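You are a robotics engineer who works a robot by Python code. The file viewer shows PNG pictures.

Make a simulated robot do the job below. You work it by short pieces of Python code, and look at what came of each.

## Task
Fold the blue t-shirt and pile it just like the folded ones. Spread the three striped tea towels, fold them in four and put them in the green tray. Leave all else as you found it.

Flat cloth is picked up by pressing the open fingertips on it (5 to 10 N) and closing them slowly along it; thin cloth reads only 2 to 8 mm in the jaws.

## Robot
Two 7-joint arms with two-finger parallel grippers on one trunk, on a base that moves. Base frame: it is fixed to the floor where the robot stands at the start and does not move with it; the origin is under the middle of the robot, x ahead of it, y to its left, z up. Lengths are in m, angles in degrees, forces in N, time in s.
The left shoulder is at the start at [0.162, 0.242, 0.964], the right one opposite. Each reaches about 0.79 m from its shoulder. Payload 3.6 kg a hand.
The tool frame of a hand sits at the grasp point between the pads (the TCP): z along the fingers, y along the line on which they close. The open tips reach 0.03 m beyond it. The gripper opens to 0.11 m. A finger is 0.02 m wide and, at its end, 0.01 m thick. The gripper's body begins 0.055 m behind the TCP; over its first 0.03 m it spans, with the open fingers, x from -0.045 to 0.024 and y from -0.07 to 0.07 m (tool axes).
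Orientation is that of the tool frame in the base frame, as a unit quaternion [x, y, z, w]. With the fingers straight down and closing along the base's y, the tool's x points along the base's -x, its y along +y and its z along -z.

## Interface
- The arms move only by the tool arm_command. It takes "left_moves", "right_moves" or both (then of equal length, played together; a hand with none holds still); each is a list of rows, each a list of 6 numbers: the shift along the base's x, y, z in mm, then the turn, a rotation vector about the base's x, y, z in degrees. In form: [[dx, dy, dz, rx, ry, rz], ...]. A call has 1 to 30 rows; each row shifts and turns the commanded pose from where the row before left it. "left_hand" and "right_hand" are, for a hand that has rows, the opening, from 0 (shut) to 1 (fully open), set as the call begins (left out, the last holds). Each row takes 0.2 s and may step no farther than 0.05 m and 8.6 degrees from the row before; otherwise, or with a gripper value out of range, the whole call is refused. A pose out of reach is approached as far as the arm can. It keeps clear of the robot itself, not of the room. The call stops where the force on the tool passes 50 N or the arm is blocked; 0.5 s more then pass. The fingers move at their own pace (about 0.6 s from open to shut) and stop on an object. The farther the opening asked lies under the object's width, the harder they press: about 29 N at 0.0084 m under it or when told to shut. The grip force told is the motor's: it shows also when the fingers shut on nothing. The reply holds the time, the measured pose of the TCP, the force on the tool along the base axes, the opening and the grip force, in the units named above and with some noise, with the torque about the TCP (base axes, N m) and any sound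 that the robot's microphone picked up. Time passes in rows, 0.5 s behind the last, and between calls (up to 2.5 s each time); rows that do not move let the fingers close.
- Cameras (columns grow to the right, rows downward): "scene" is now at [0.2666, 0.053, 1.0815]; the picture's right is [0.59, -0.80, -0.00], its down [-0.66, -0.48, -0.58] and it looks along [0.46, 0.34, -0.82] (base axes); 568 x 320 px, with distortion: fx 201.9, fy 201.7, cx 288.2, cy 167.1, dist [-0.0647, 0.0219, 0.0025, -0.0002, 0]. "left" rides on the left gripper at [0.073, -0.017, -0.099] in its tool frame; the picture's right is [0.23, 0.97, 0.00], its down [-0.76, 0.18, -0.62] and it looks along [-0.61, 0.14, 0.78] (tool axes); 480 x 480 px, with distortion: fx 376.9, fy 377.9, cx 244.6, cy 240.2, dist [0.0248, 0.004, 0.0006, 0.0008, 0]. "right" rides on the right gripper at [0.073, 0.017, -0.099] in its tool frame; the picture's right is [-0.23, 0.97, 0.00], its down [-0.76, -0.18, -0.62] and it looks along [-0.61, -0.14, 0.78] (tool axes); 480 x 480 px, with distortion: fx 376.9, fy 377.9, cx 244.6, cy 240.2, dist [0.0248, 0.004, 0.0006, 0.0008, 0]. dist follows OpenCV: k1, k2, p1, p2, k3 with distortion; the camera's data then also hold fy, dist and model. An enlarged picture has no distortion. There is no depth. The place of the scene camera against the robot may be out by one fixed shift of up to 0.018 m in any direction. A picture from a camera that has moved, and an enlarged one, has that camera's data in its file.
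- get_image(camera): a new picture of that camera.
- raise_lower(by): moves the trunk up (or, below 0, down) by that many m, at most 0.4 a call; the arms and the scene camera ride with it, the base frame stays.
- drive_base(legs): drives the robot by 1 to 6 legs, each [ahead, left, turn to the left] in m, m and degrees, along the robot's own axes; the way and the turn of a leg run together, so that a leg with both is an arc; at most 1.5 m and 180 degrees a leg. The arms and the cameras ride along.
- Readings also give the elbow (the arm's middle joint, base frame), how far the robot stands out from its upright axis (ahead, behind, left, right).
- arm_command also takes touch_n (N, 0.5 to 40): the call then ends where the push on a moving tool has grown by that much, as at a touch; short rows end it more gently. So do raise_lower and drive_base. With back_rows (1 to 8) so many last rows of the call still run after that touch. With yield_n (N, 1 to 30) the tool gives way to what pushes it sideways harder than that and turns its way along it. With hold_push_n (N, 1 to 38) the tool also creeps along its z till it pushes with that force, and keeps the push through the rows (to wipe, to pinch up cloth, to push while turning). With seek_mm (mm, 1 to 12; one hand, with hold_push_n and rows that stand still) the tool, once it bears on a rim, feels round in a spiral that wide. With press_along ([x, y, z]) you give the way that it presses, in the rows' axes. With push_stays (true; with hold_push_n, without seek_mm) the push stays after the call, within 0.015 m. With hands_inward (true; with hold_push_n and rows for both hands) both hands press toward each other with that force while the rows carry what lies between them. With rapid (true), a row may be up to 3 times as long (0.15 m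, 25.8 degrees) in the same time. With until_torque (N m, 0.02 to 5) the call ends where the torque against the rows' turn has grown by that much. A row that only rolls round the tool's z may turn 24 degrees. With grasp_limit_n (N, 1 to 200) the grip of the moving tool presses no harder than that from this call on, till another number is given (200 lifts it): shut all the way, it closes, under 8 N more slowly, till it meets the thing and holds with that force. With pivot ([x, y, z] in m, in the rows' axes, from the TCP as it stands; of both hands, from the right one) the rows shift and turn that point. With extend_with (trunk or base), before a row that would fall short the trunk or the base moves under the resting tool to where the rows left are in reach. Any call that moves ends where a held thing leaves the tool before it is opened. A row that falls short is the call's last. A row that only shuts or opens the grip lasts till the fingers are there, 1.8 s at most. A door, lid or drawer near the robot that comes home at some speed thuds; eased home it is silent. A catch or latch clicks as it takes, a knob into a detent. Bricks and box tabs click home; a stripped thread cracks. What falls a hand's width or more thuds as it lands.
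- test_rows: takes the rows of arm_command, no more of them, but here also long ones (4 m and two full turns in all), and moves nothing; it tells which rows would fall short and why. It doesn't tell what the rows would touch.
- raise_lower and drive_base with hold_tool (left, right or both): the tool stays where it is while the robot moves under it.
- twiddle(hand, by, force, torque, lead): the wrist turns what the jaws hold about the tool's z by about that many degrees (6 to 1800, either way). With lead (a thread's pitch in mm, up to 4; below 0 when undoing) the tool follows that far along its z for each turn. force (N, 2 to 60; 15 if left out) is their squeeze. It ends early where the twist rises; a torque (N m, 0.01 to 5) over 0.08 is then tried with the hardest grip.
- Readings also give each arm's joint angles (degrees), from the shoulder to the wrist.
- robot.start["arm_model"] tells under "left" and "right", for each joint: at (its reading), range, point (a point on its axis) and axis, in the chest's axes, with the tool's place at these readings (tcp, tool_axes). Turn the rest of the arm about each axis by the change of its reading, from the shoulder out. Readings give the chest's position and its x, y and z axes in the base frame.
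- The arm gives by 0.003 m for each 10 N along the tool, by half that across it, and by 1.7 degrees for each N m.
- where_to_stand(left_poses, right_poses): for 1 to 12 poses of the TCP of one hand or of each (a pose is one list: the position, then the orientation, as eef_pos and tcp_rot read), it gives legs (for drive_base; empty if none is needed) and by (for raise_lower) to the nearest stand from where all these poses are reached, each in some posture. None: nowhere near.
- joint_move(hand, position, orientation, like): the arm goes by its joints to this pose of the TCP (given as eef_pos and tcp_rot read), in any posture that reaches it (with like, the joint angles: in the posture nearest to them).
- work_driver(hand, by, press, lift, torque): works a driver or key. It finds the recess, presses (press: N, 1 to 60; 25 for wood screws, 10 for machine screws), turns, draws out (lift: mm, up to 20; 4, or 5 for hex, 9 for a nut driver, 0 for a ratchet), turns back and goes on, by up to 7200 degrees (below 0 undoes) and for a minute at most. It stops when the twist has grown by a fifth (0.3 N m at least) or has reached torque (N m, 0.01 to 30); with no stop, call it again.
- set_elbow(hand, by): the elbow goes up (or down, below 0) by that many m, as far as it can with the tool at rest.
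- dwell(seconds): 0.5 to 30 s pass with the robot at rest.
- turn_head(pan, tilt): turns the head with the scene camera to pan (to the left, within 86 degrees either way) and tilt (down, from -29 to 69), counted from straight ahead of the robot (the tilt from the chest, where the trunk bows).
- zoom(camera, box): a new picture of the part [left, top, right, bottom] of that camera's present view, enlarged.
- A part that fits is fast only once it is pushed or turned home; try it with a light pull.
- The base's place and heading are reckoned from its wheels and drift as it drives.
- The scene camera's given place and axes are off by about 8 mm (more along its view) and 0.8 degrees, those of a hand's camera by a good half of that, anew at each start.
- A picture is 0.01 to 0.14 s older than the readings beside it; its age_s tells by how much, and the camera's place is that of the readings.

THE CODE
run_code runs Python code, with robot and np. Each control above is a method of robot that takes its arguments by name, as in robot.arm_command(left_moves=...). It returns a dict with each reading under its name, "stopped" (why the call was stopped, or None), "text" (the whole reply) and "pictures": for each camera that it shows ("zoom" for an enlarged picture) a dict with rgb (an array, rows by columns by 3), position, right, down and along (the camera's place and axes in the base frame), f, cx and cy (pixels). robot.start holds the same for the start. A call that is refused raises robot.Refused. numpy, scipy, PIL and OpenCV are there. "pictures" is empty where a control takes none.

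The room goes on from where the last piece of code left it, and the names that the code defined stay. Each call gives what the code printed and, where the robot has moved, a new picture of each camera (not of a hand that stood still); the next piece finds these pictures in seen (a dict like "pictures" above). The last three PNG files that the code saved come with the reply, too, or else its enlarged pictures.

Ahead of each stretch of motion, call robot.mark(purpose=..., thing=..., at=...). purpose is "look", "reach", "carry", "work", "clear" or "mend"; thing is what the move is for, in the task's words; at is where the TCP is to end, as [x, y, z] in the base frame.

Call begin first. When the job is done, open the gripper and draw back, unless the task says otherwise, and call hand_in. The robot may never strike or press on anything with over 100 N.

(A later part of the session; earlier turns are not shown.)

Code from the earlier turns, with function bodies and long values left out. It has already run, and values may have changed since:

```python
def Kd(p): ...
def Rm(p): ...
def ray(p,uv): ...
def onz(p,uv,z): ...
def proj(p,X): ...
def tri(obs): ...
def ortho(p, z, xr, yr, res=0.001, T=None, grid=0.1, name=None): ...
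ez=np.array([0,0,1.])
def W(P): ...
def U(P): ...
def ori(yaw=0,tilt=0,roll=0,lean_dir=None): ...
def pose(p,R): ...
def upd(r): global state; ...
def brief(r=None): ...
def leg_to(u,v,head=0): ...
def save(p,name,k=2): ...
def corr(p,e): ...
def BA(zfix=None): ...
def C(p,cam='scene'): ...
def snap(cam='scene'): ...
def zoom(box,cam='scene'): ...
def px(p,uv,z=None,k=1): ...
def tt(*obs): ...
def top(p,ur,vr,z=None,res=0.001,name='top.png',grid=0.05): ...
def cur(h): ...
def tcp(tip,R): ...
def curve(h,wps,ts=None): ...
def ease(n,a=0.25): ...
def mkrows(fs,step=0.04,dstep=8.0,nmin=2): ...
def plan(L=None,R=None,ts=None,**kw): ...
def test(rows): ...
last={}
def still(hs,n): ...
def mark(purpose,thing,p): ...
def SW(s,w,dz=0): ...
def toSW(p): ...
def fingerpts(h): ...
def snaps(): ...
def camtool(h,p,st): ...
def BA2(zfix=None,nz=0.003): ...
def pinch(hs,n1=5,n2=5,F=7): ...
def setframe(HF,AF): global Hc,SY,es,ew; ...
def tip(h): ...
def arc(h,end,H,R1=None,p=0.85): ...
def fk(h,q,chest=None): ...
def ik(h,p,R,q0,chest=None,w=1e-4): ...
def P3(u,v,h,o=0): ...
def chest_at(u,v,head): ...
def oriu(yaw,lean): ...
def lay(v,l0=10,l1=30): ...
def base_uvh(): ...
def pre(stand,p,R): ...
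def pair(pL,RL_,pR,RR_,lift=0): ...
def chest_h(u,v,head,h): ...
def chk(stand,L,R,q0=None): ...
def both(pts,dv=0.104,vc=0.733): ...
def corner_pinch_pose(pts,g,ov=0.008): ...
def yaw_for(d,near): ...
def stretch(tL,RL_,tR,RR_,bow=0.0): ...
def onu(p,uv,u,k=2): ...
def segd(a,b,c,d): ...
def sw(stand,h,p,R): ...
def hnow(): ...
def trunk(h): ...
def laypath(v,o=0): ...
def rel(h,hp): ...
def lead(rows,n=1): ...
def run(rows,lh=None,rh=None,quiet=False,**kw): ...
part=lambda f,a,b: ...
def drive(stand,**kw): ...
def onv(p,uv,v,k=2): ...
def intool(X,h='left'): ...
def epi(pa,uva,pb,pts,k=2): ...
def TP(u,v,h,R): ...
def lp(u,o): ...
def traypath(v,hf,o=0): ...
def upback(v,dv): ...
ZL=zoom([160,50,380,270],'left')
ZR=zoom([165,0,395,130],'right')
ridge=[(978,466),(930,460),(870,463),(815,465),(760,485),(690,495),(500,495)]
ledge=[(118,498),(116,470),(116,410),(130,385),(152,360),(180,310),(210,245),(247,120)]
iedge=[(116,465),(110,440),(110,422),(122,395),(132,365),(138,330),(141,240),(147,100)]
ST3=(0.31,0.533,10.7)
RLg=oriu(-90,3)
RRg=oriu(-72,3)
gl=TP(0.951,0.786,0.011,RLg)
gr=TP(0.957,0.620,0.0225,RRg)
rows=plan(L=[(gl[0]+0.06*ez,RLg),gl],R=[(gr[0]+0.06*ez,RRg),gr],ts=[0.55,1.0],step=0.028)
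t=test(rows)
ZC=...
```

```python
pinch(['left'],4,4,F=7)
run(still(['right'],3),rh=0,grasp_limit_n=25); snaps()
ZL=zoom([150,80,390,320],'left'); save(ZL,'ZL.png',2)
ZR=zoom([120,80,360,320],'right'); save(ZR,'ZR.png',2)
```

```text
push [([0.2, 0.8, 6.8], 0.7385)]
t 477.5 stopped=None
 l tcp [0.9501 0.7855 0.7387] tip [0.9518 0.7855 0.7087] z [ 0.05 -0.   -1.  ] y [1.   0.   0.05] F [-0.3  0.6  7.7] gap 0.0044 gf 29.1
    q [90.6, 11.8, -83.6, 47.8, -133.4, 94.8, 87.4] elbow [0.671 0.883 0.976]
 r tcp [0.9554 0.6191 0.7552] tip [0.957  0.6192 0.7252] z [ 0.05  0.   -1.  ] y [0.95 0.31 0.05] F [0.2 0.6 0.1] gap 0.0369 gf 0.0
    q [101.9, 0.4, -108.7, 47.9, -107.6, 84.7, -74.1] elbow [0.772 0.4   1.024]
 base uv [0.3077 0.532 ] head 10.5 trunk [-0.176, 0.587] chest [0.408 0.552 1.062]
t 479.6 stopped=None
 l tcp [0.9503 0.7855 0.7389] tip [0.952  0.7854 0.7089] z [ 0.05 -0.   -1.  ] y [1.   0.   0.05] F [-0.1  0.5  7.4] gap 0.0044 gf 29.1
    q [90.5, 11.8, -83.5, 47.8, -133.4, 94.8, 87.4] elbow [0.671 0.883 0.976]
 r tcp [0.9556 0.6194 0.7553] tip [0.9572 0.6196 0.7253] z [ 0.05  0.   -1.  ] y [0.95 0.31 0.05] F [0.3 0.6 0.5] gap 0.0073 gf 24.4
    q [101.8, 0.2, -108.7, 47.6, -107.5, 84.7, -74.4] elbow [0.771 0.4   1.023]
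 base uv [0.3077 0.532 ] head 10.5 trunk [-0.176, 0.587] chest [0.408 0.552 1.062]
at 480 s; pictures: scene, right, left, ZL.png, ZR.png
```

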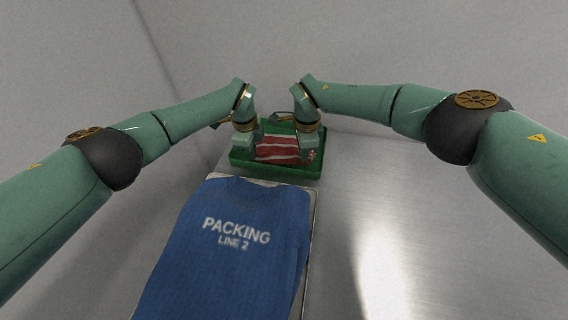

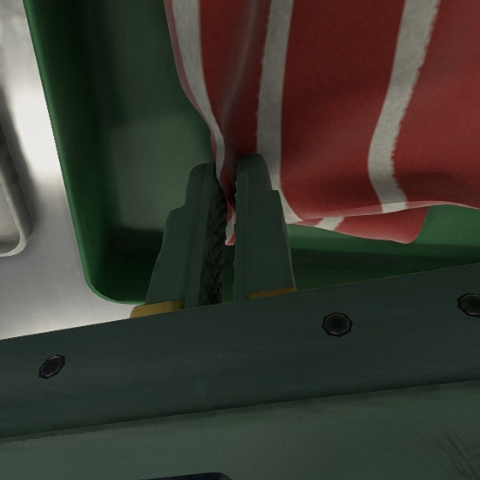

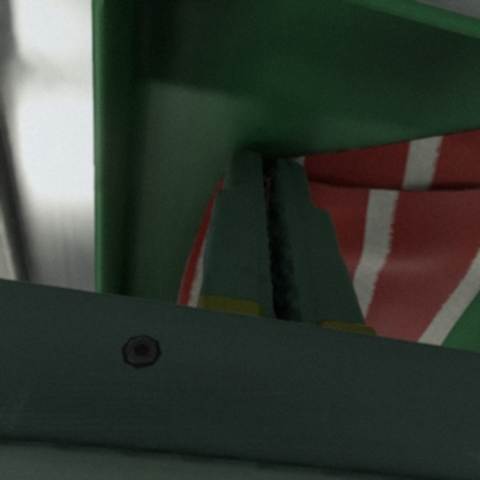

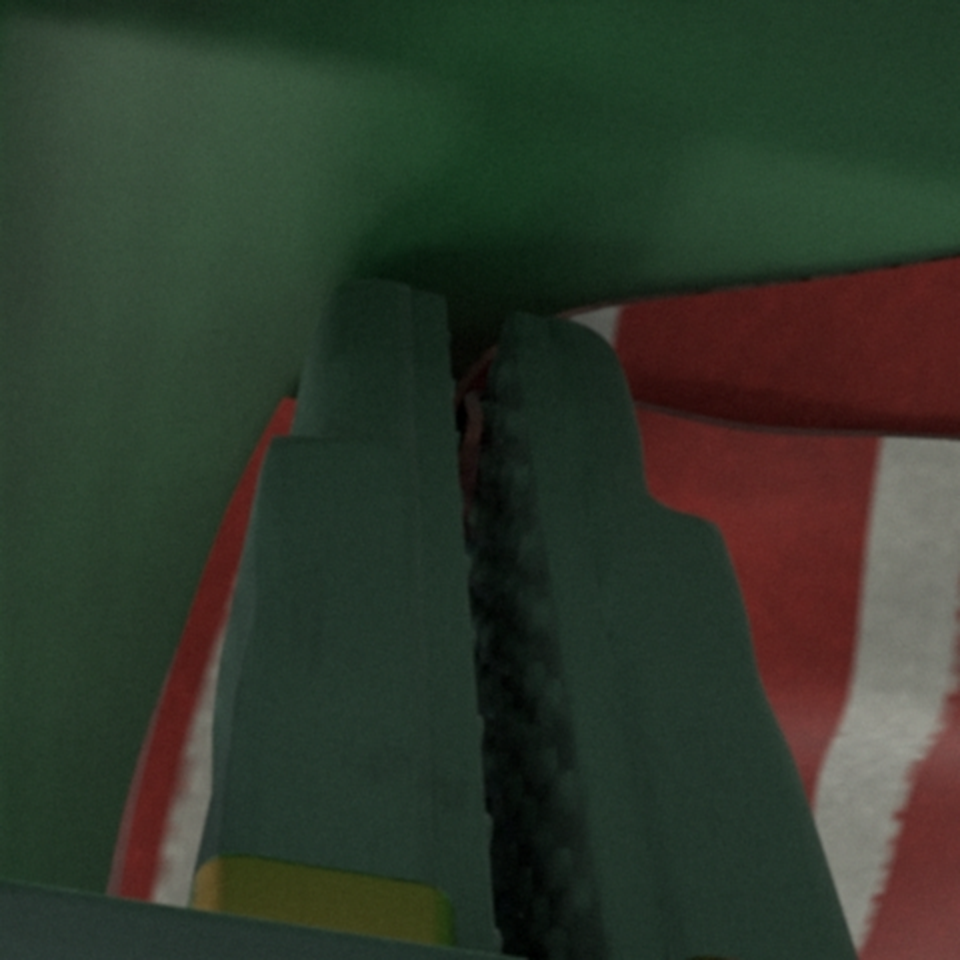

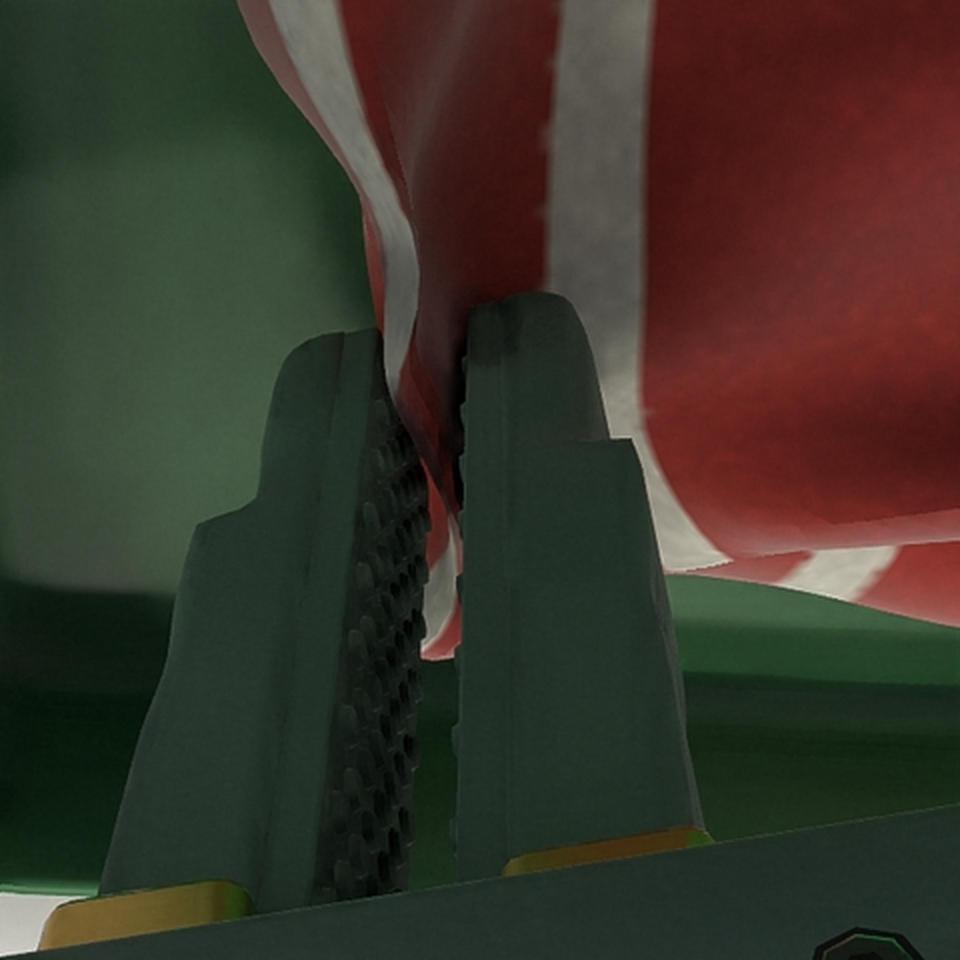

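```python
R12=oriu(-90,12)
Lw=[TP(0.955,0.7855,0.07,oriu(-90,5)),TP(0.95,0.787,0.205,R12)]
Rw=[TP(0.958,0.619,0.078,oriu(-80,5)),TP(0.95,0.618,0.205,R12)]
rows=plan(L=Lw,R=Rw,step=0.03)
t=test(rows)
if 'short' not in t:
    mark('mend','red striped tea towel',Lw[-1][0])
    run(rows); snaps()
    ZC=zoom([205,80,355,165],'scene'); save(ZC,'ZC.png',2)
    save(last['left'],'l.png',2); save(last['right'],'r.png',2)
```

```text
9 rows: every row is in reach
t 481.8 stopped=None
 l tcp [0.9442 0.7872 0.9335] tip [0.9503 0.7872 0.9041] z [ 0.2  -0.   -0.98] y [ 0.98 -0.    0.2 ] F [ 0.3 -0.8 -0.3] gap 0.0042 gf 29.0
    q [109.1, 22.0, -82.5, 69.8, -132.6, 108.7, 91.6] elbow [0.66  0.936 1.076]
 r tcp [0.9446 0.6185 0.9361] tip [0.9507 0.6185 0.9067] z [ 0.2   0.   -0.98] y [0.98 0.01 0.2 ] F [ 0.3  1.3 -0.2] gap 0.0073 gf 24.2
    q [123.2, 7.1, -105.8, 67.3, -109.1, 95.9, -50.3] elbow [0.77  0.362 1.141]
 base uv [0.3077 0.532 ] head 10.5 trunk [-0.176, 0.587] chest [0.409 0.552 1.062]
at 482 s; pictures: scene, right, left, ZC.png, l.png, r.png
```

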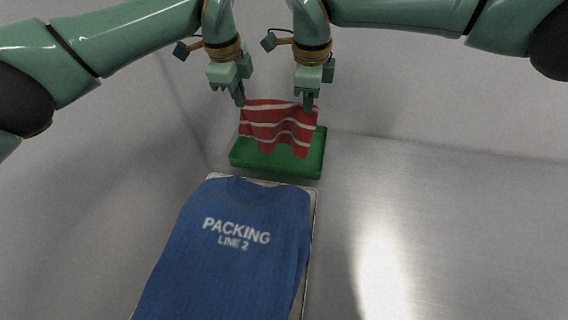

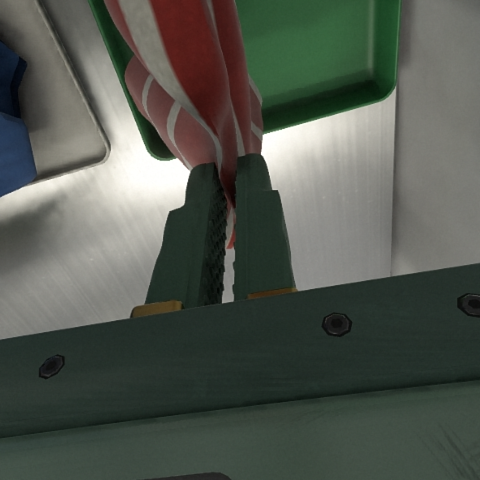

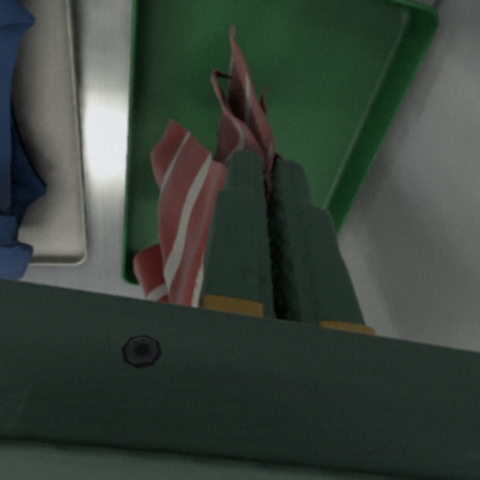

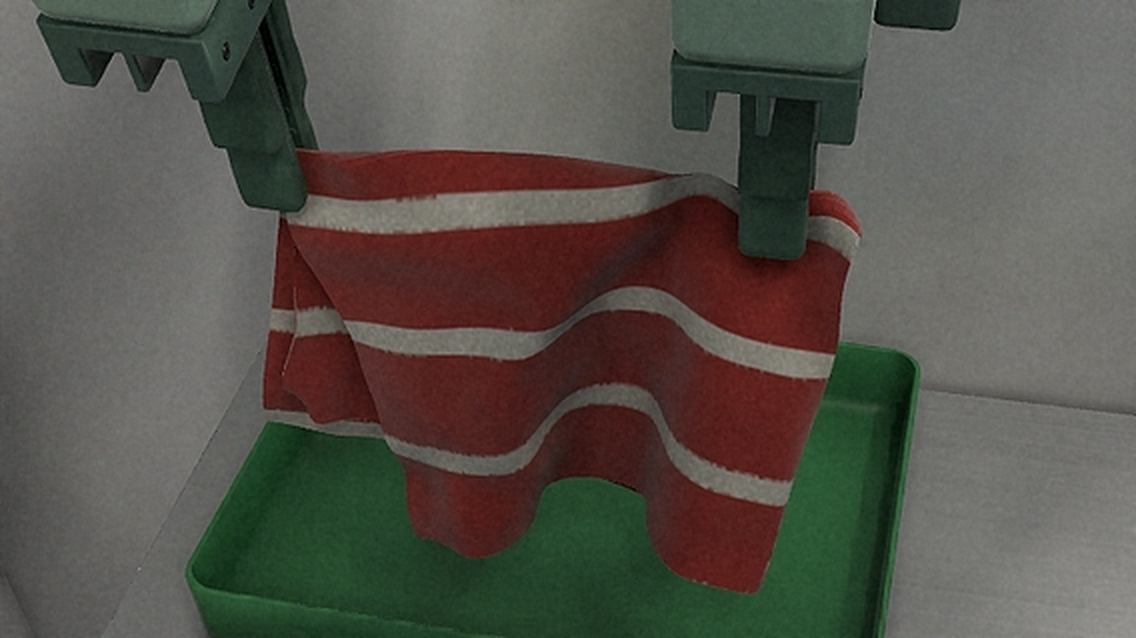

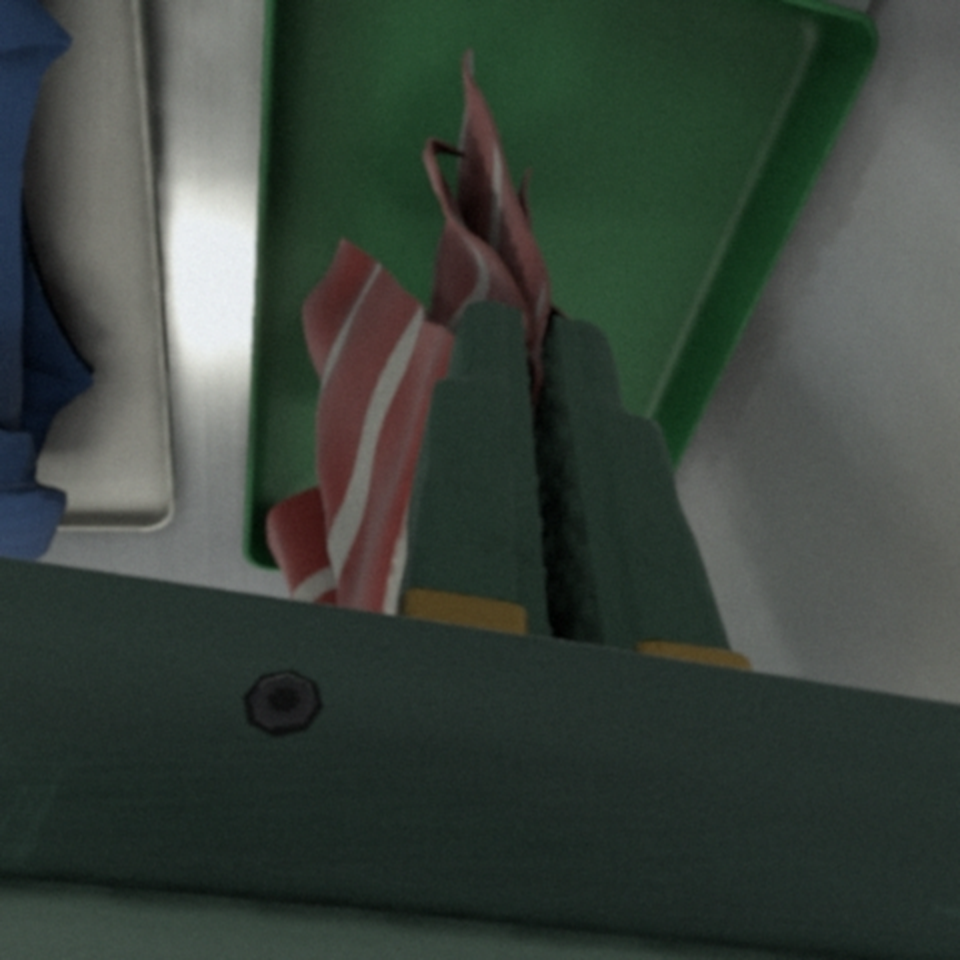

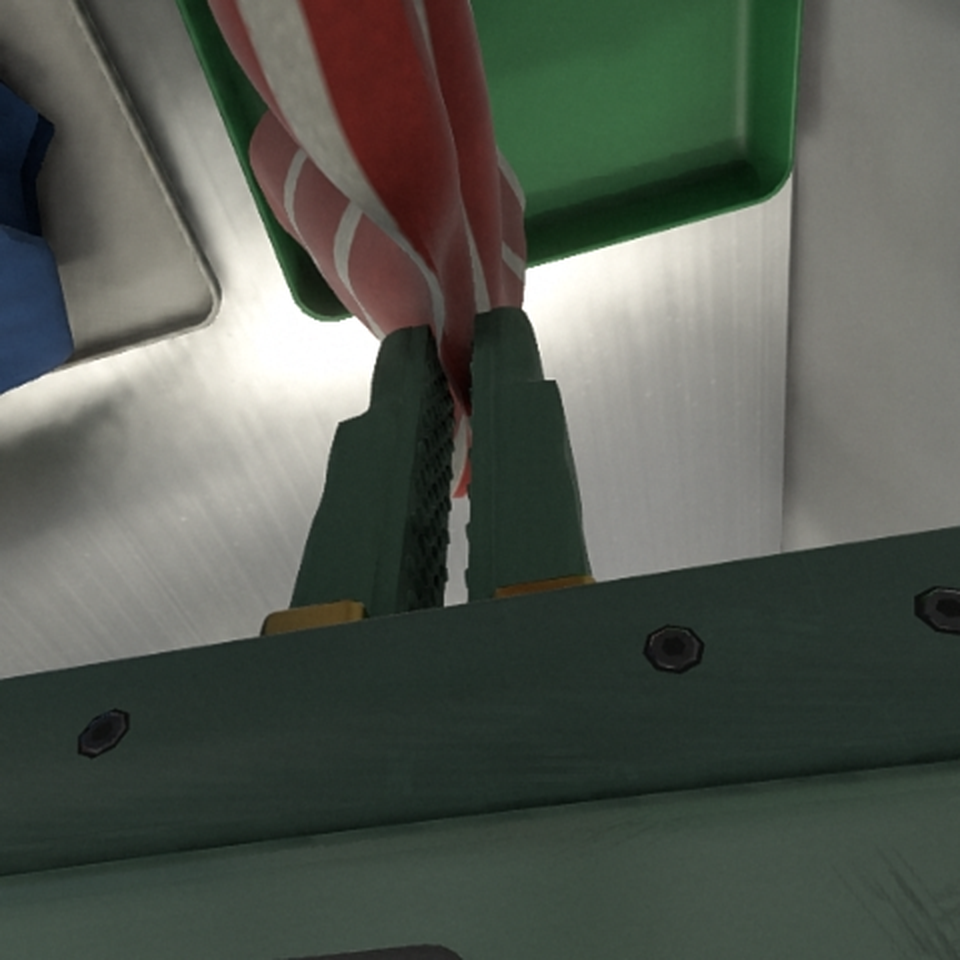

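```python
def rimpath(v,hf,o=0):
    return [TP(0.885,v,0.192+o,oriu(-90,12)),TP(0.872,v,0.142+o,oriu(-90,12)),TP(0.925,v,0.118+o,oriu(-90,17)),TP(0.985,v,0.078+o,oriu(-90,23)),TP(1.03,v,max(0.045,hf+0.03)+o,oriu(-90,28)),TP(1.053,v,hf+0.017+o,oriu(-90,30))]
Lw=rimpath(0.796,0.006,0.001); Rw=rimpath(0.624,0.006)
rows=plan(L=Lw,R=Rw,ts=[0.18,0.36,0.54,0.73,0.88,1.0],step=0.028)
t=test(rows)
if 'short' not in t:
    mark('mend','red striped tea towel',Lw[-1][0])
    run(rows); snaps()
    ZC=zoom([215,105,345,180],'scene'); save(ZC,'ZC.png',2)
    save(last['left'],'l.png',2); save(last['right'],'r.png',2)
```

```text
17 rows: every row is in reach
t 486.5 stopped=None
 l tcp [1.0376 0.7959 0.7518] tip [1.0525 0.7959 0.7258] z [ 0.5  -0.   -0.87] y [0.87 0.01 0.5 ] F [ 0.4 -0.5  0.5] gap 0.0042 gf 28.7
    q [86.4, 10.8, -74.7, 44.8, -142.6, 66.3, 98.5] elbow [0.668 0.878 0.958]
 r tcp [1.0375 0.624  0.7518] tip [1.0525 0.6239 0.7258] z [ 0.5  -0.   -0.87] y [ 0.87 -0.01  0.5 ] F [0.  0.8 0.5] gap 0.0073 gf 24.2
    q [99.6, -2.5, -112.2, 43.6, -126.5, 65.8, -37.6] elbow [0.765 0.413 1.01 ]
 base uv [0.3077 0.532 ] head 10.5 trunk [-0.176, 0.587] chest [0.409 0.552 1.062]
at 487 s; pictures: scene, right, left, ZC.png, l.png, r.png
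```

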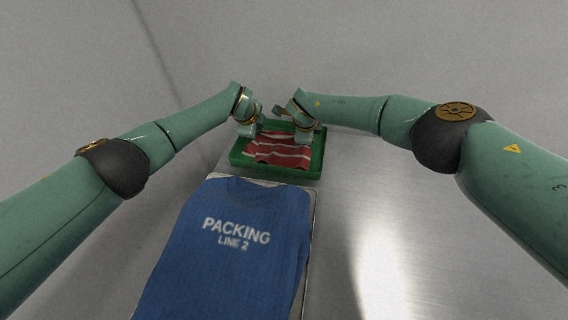

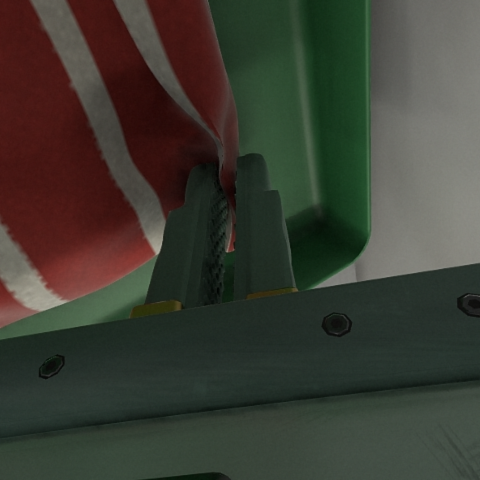

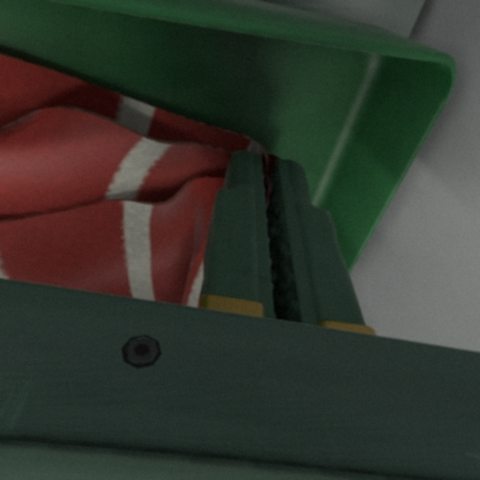

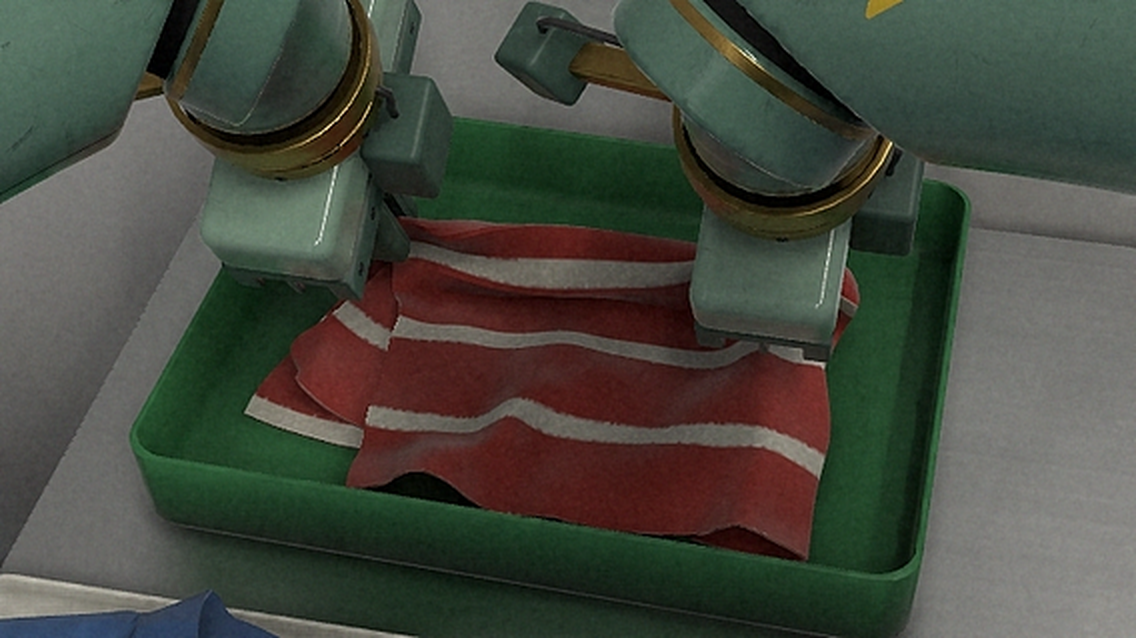

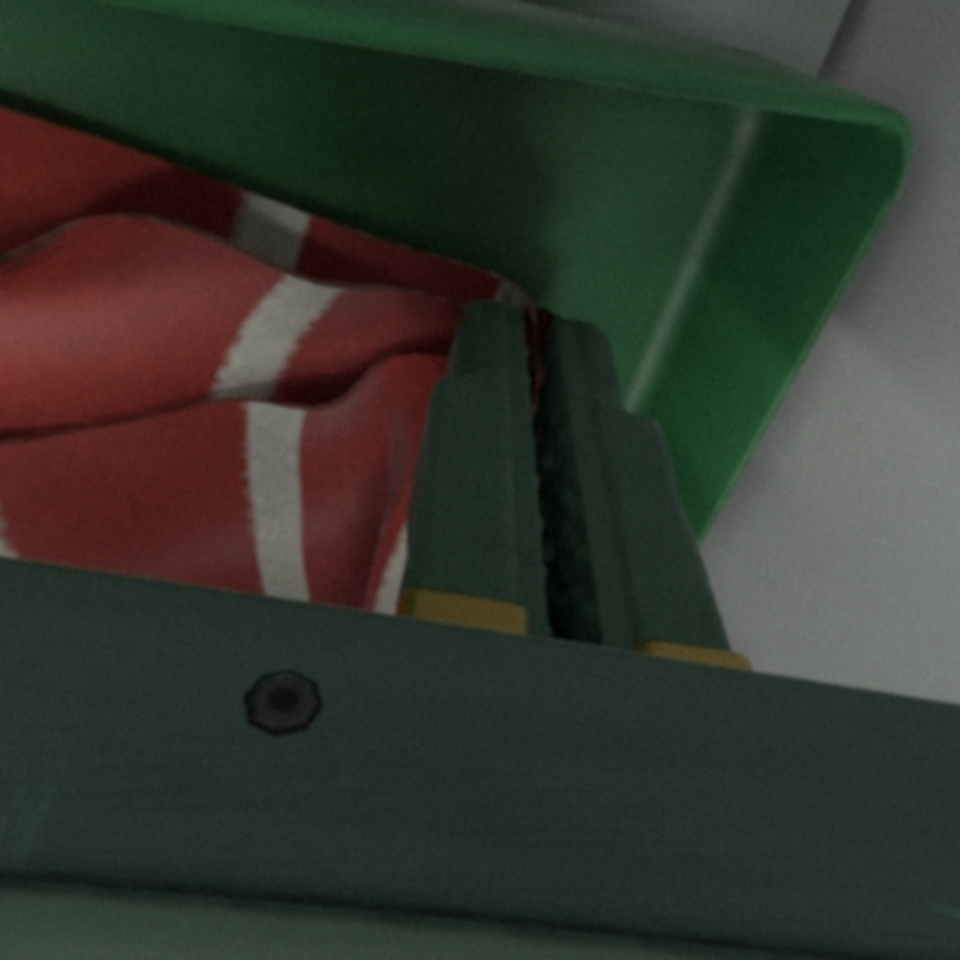

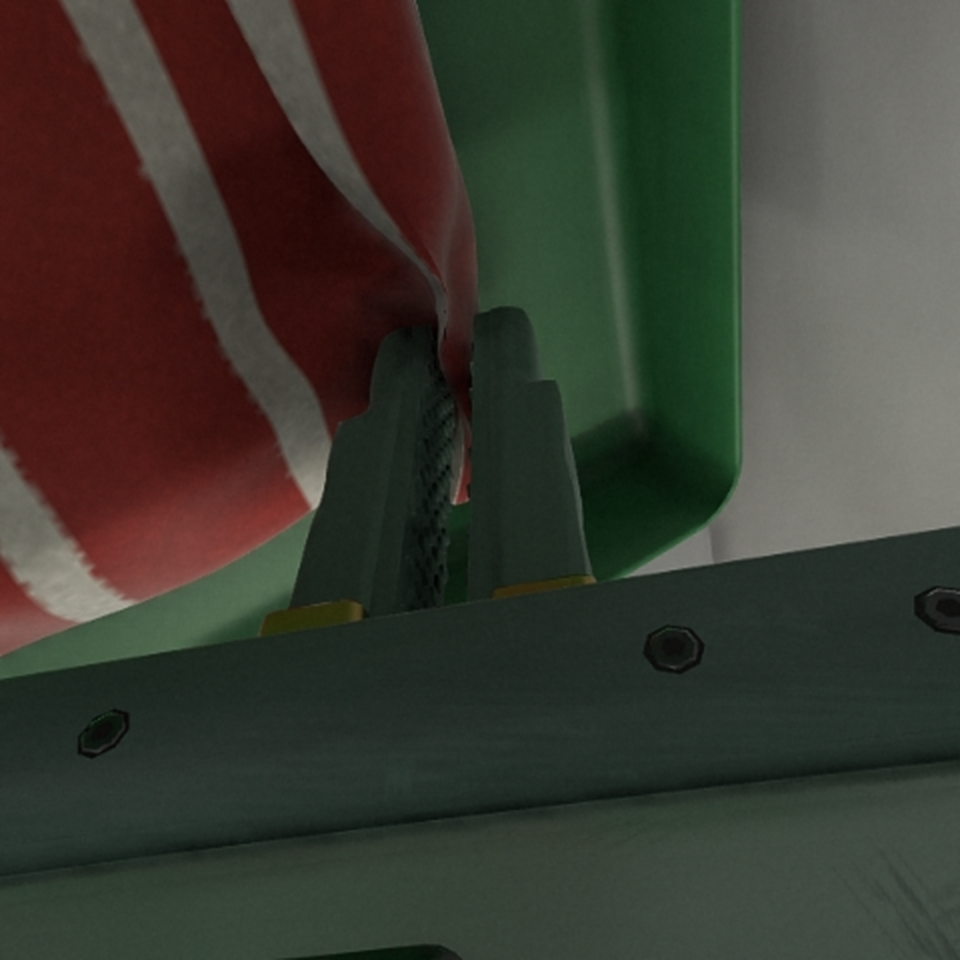

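```python
R32=oriu(-90,32)
rows=plan(L=[TP(1.073,0.797,0.024,R32)],R=[TP(1.071,0.626,0.023,R32)],step=0.012)
t=test(rows)
if 'short' not in t:
    run(rows,quiet=True)
    ZC0=zoom([215,105,345,180],'scene'); save(ZC0,'ZC0.png',2)
    def up(v): return [TP(1.076,v,0.036,R32),TP(1.07,v,0.08,R32),TP(1.01,v,0.16,oriu(-90,25))]
    rows=plan(L=up(0.80),R=up(0.624),ts=[0.15,0.45,1.0],step=0.035)
    t=test(rows)
    if 'short' not in t:
        mark('clear','red striped tea towel',up(0.80)[-1][0])
        run(lead(rows),lh=0.2,rh=0.22); snaps()
        ZC=zoom([215,105,345,180],'scene'); save(ZC,'ZC.png',2)
        top(last['left'],(0.89,1.12),(0.56,0.86),res=0.0004,name='tl.png',grid=0.02,z=0.715)
```

```text
2 rows: every row is in reach
7 rows: every row is in reach
t 489.7 stopped=None
 l tcp [0.997  0.7992 0.8897] tip [1.0096 0.7992 0.8625] z [ 0.42 -0.   -0.91] y [ 0.91 -0.01  0.42] F [ 0.5 -0.4  0.3] gap 0.0221 gf 0.0
    q [100.5, 21.2, -78.1, 66.2, -139.6, 90.6, 97.1] elbow [0.661 0.932 1.034]
 r tcp [0.9969 0.6232 0.8902] tip [1.0097 0.6232 0.8631] z [ 0.43  0.   -0.9 ] y [ 0.9  -0.    0.43] F [ 0.1  0.7 -0.2] gap 0.0242 gf 0.0
    q [116.7, 5.4, -107.8, 64.3, -121.7, 83.8, -41.3] elbow [0.776 0.373 1.106]
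 base uv [0.3077 0.532 ] head 10.5 trunk [-0.176, 0.587] chest [0.408 0.552 1.063]
at 490 s; pictures: scene, right, left, ZC0.png, ZC.png, tl.png
```

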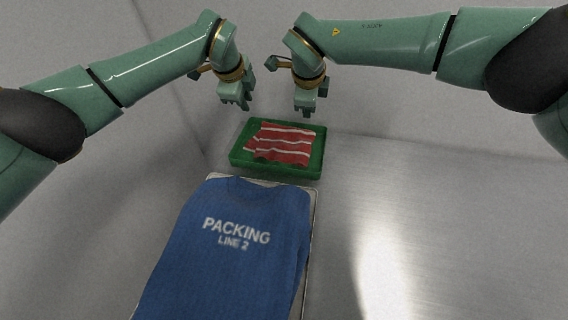

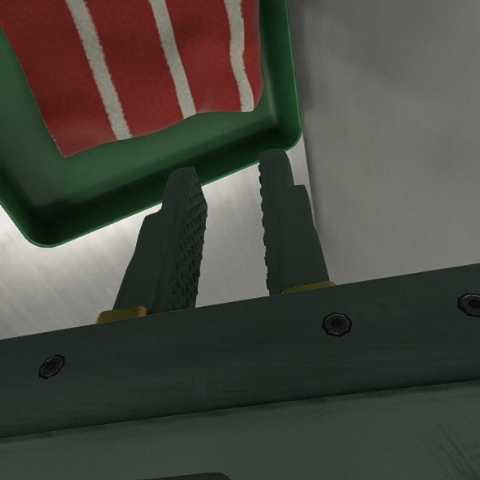

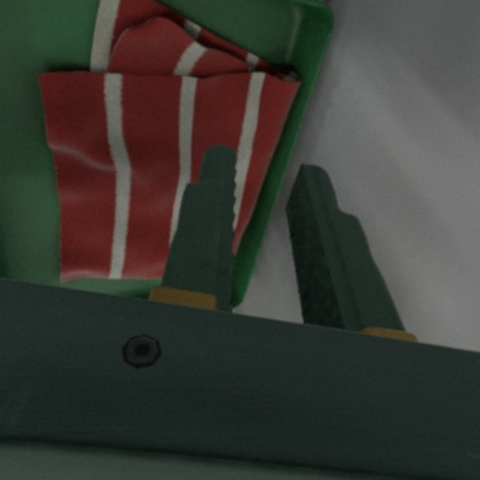

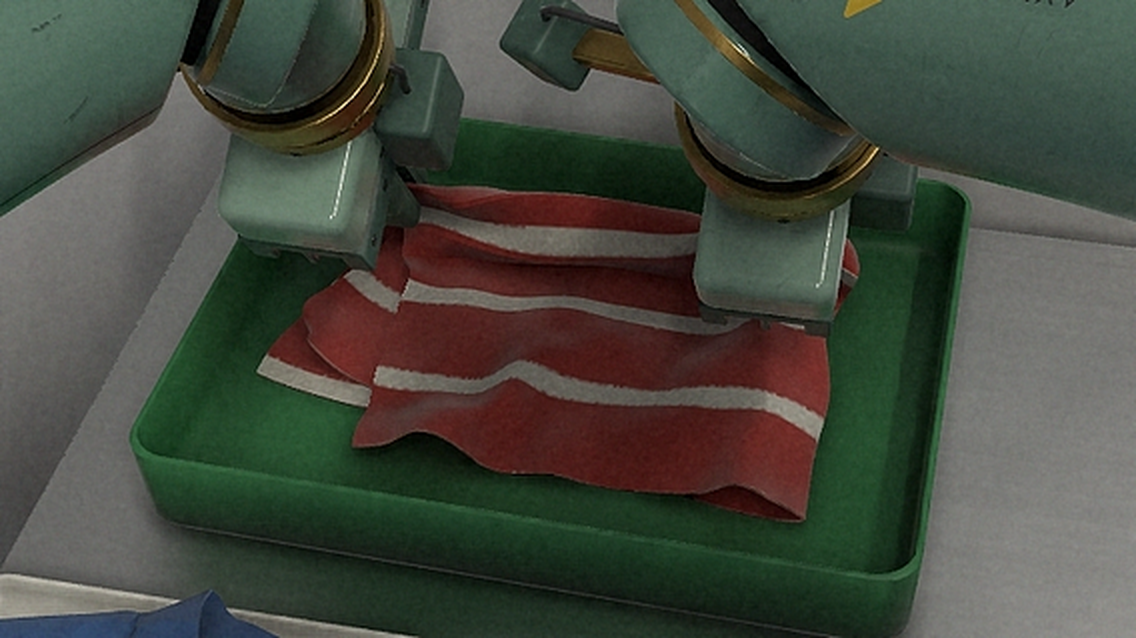

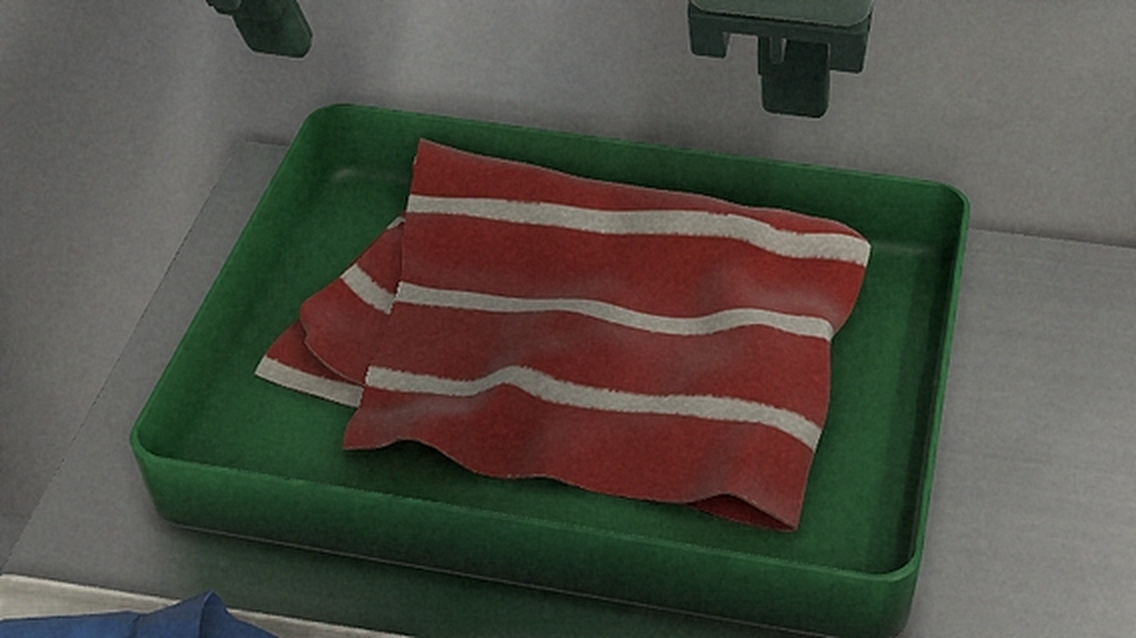

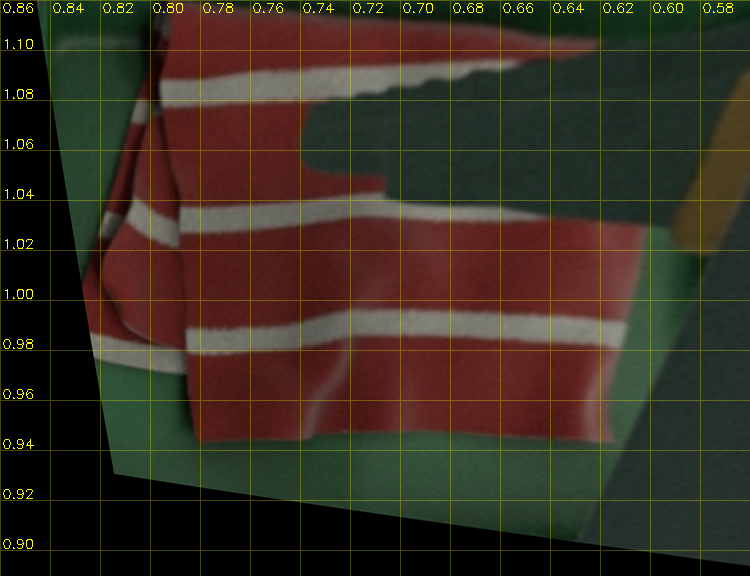

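```python
ZL=zoom([30,0,320,130],'left'); save(ZL,'ZL.png',2)
ZC=zoom([238,115,298,168],'scene'); save(ZC,'ZC.png',2)
top(last['right'],(0.89,1.12),(0.56,0.76),res=0.0004,name='tr.png',grid=0.02,z=0.715)
```

```text
at 490 s; pictures: ZL.png, ZC.png, tr.png
```

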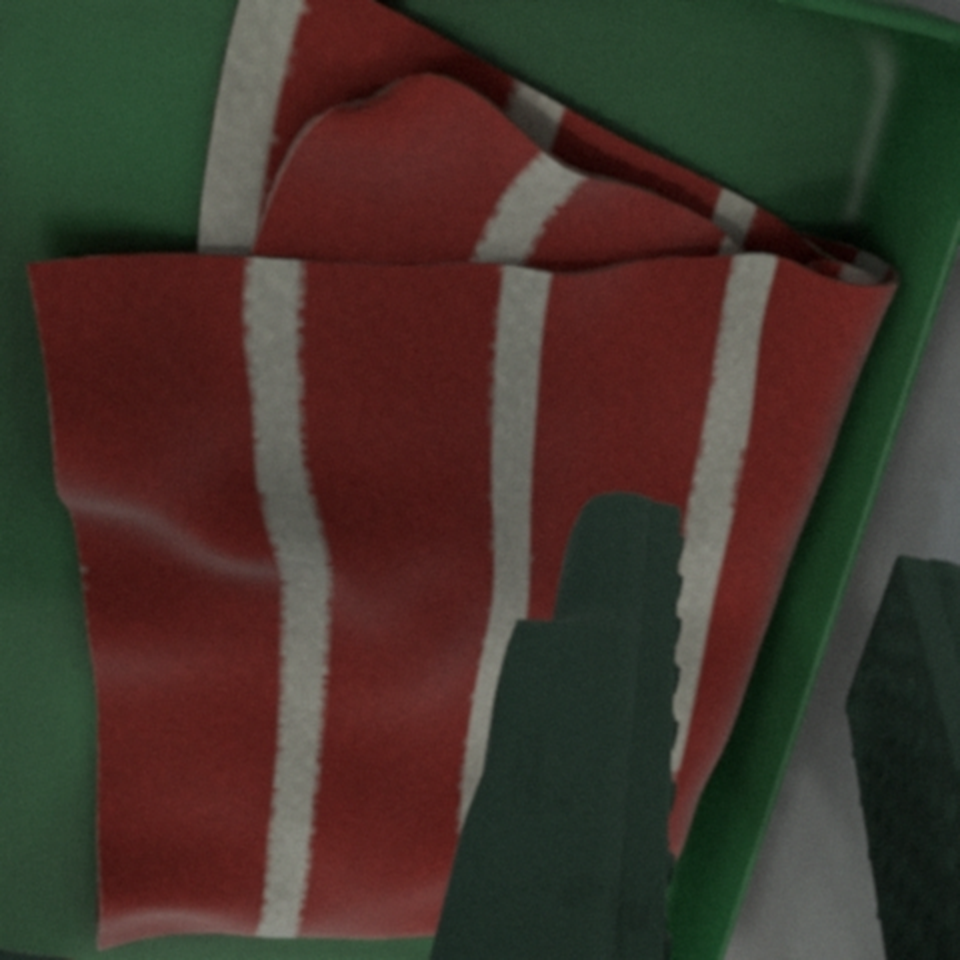

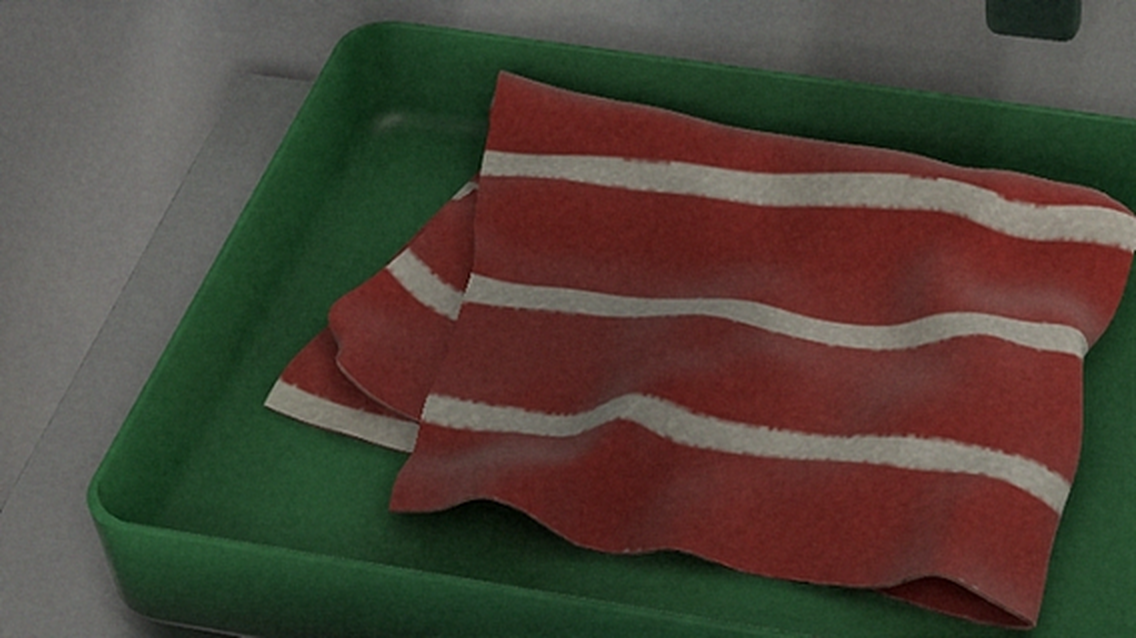

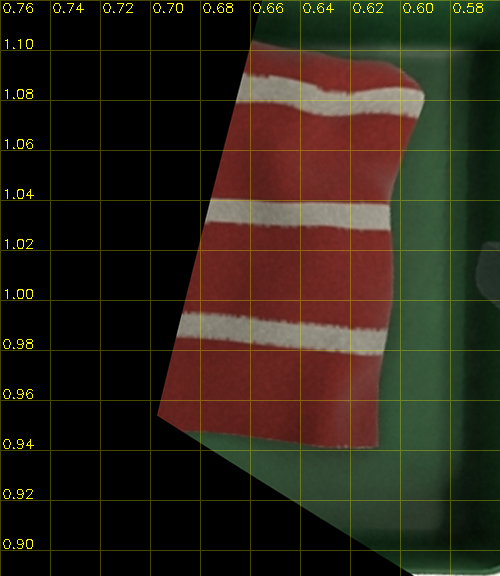

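```python
g=0.044; R5=oriu(-90,5)
gl=TP(0.944+0.007+g/2,0.772,0.012,R5)
hR=TP(0.90,0.56,0.19,oriu(-90,10))
rows=plan(L=[(gl[0]+0.05*ez,R5),gl],R=[((cur('right')[0]+hR[0])/2,oriu(-90,17)),hR],ts=[0.6,1.0],step=0.03)
t=test(rows)
if 'short' not in t:
    mark('mend','red striped tea towel',gl[0])
    run(rows,lh=g/0.11,quiet=True)
    ZL0=snap('left')
    pinch(['left'],4,4,F=7); snaps()
    save(ZL0,'l0.png',2); save(last['left'],'l.png',2)
```

```text
8 rows: every row is in reach
push [([-0.7, 0.9, 7.3], 0.7392)]
t 494.9 stopped=None
 l tcp [0.9721 0.7718 0.7382] tip [0.9748 0.7718 0.7083] z [ 0.09 -0.   -1.  ] y [ 1.   -0.    0.09] F [-0.7  0.4  7.2] gap 0.0023 gf 28.8
    q [90.9, 5.1, -83.0, 36.6, -132.4, 90.9, 84.3] elbow [0.68  0.847 0.979]
 r tcp [0.8944 0.5607 0.9223] tip [0.8995 0.5605 0.8927] z [ 0.17 -0.01 -0.99] y [0.99 0.   0.17] F [0.1 0.8 0. ] gap 0.0242 gf 0.0
    q [124.2, 20.5, -105.2, 90.5, -111.7, 95.6, -40.4] elbow [0.771 0.289 1.144]
 base uv [0.3077 0.532 ] head 10.5 trunk [-0.176, 0.587] chest [0.407 0.551 1.063]
at 495 s; pictures: scene, right, left, l0.png, l.png
```

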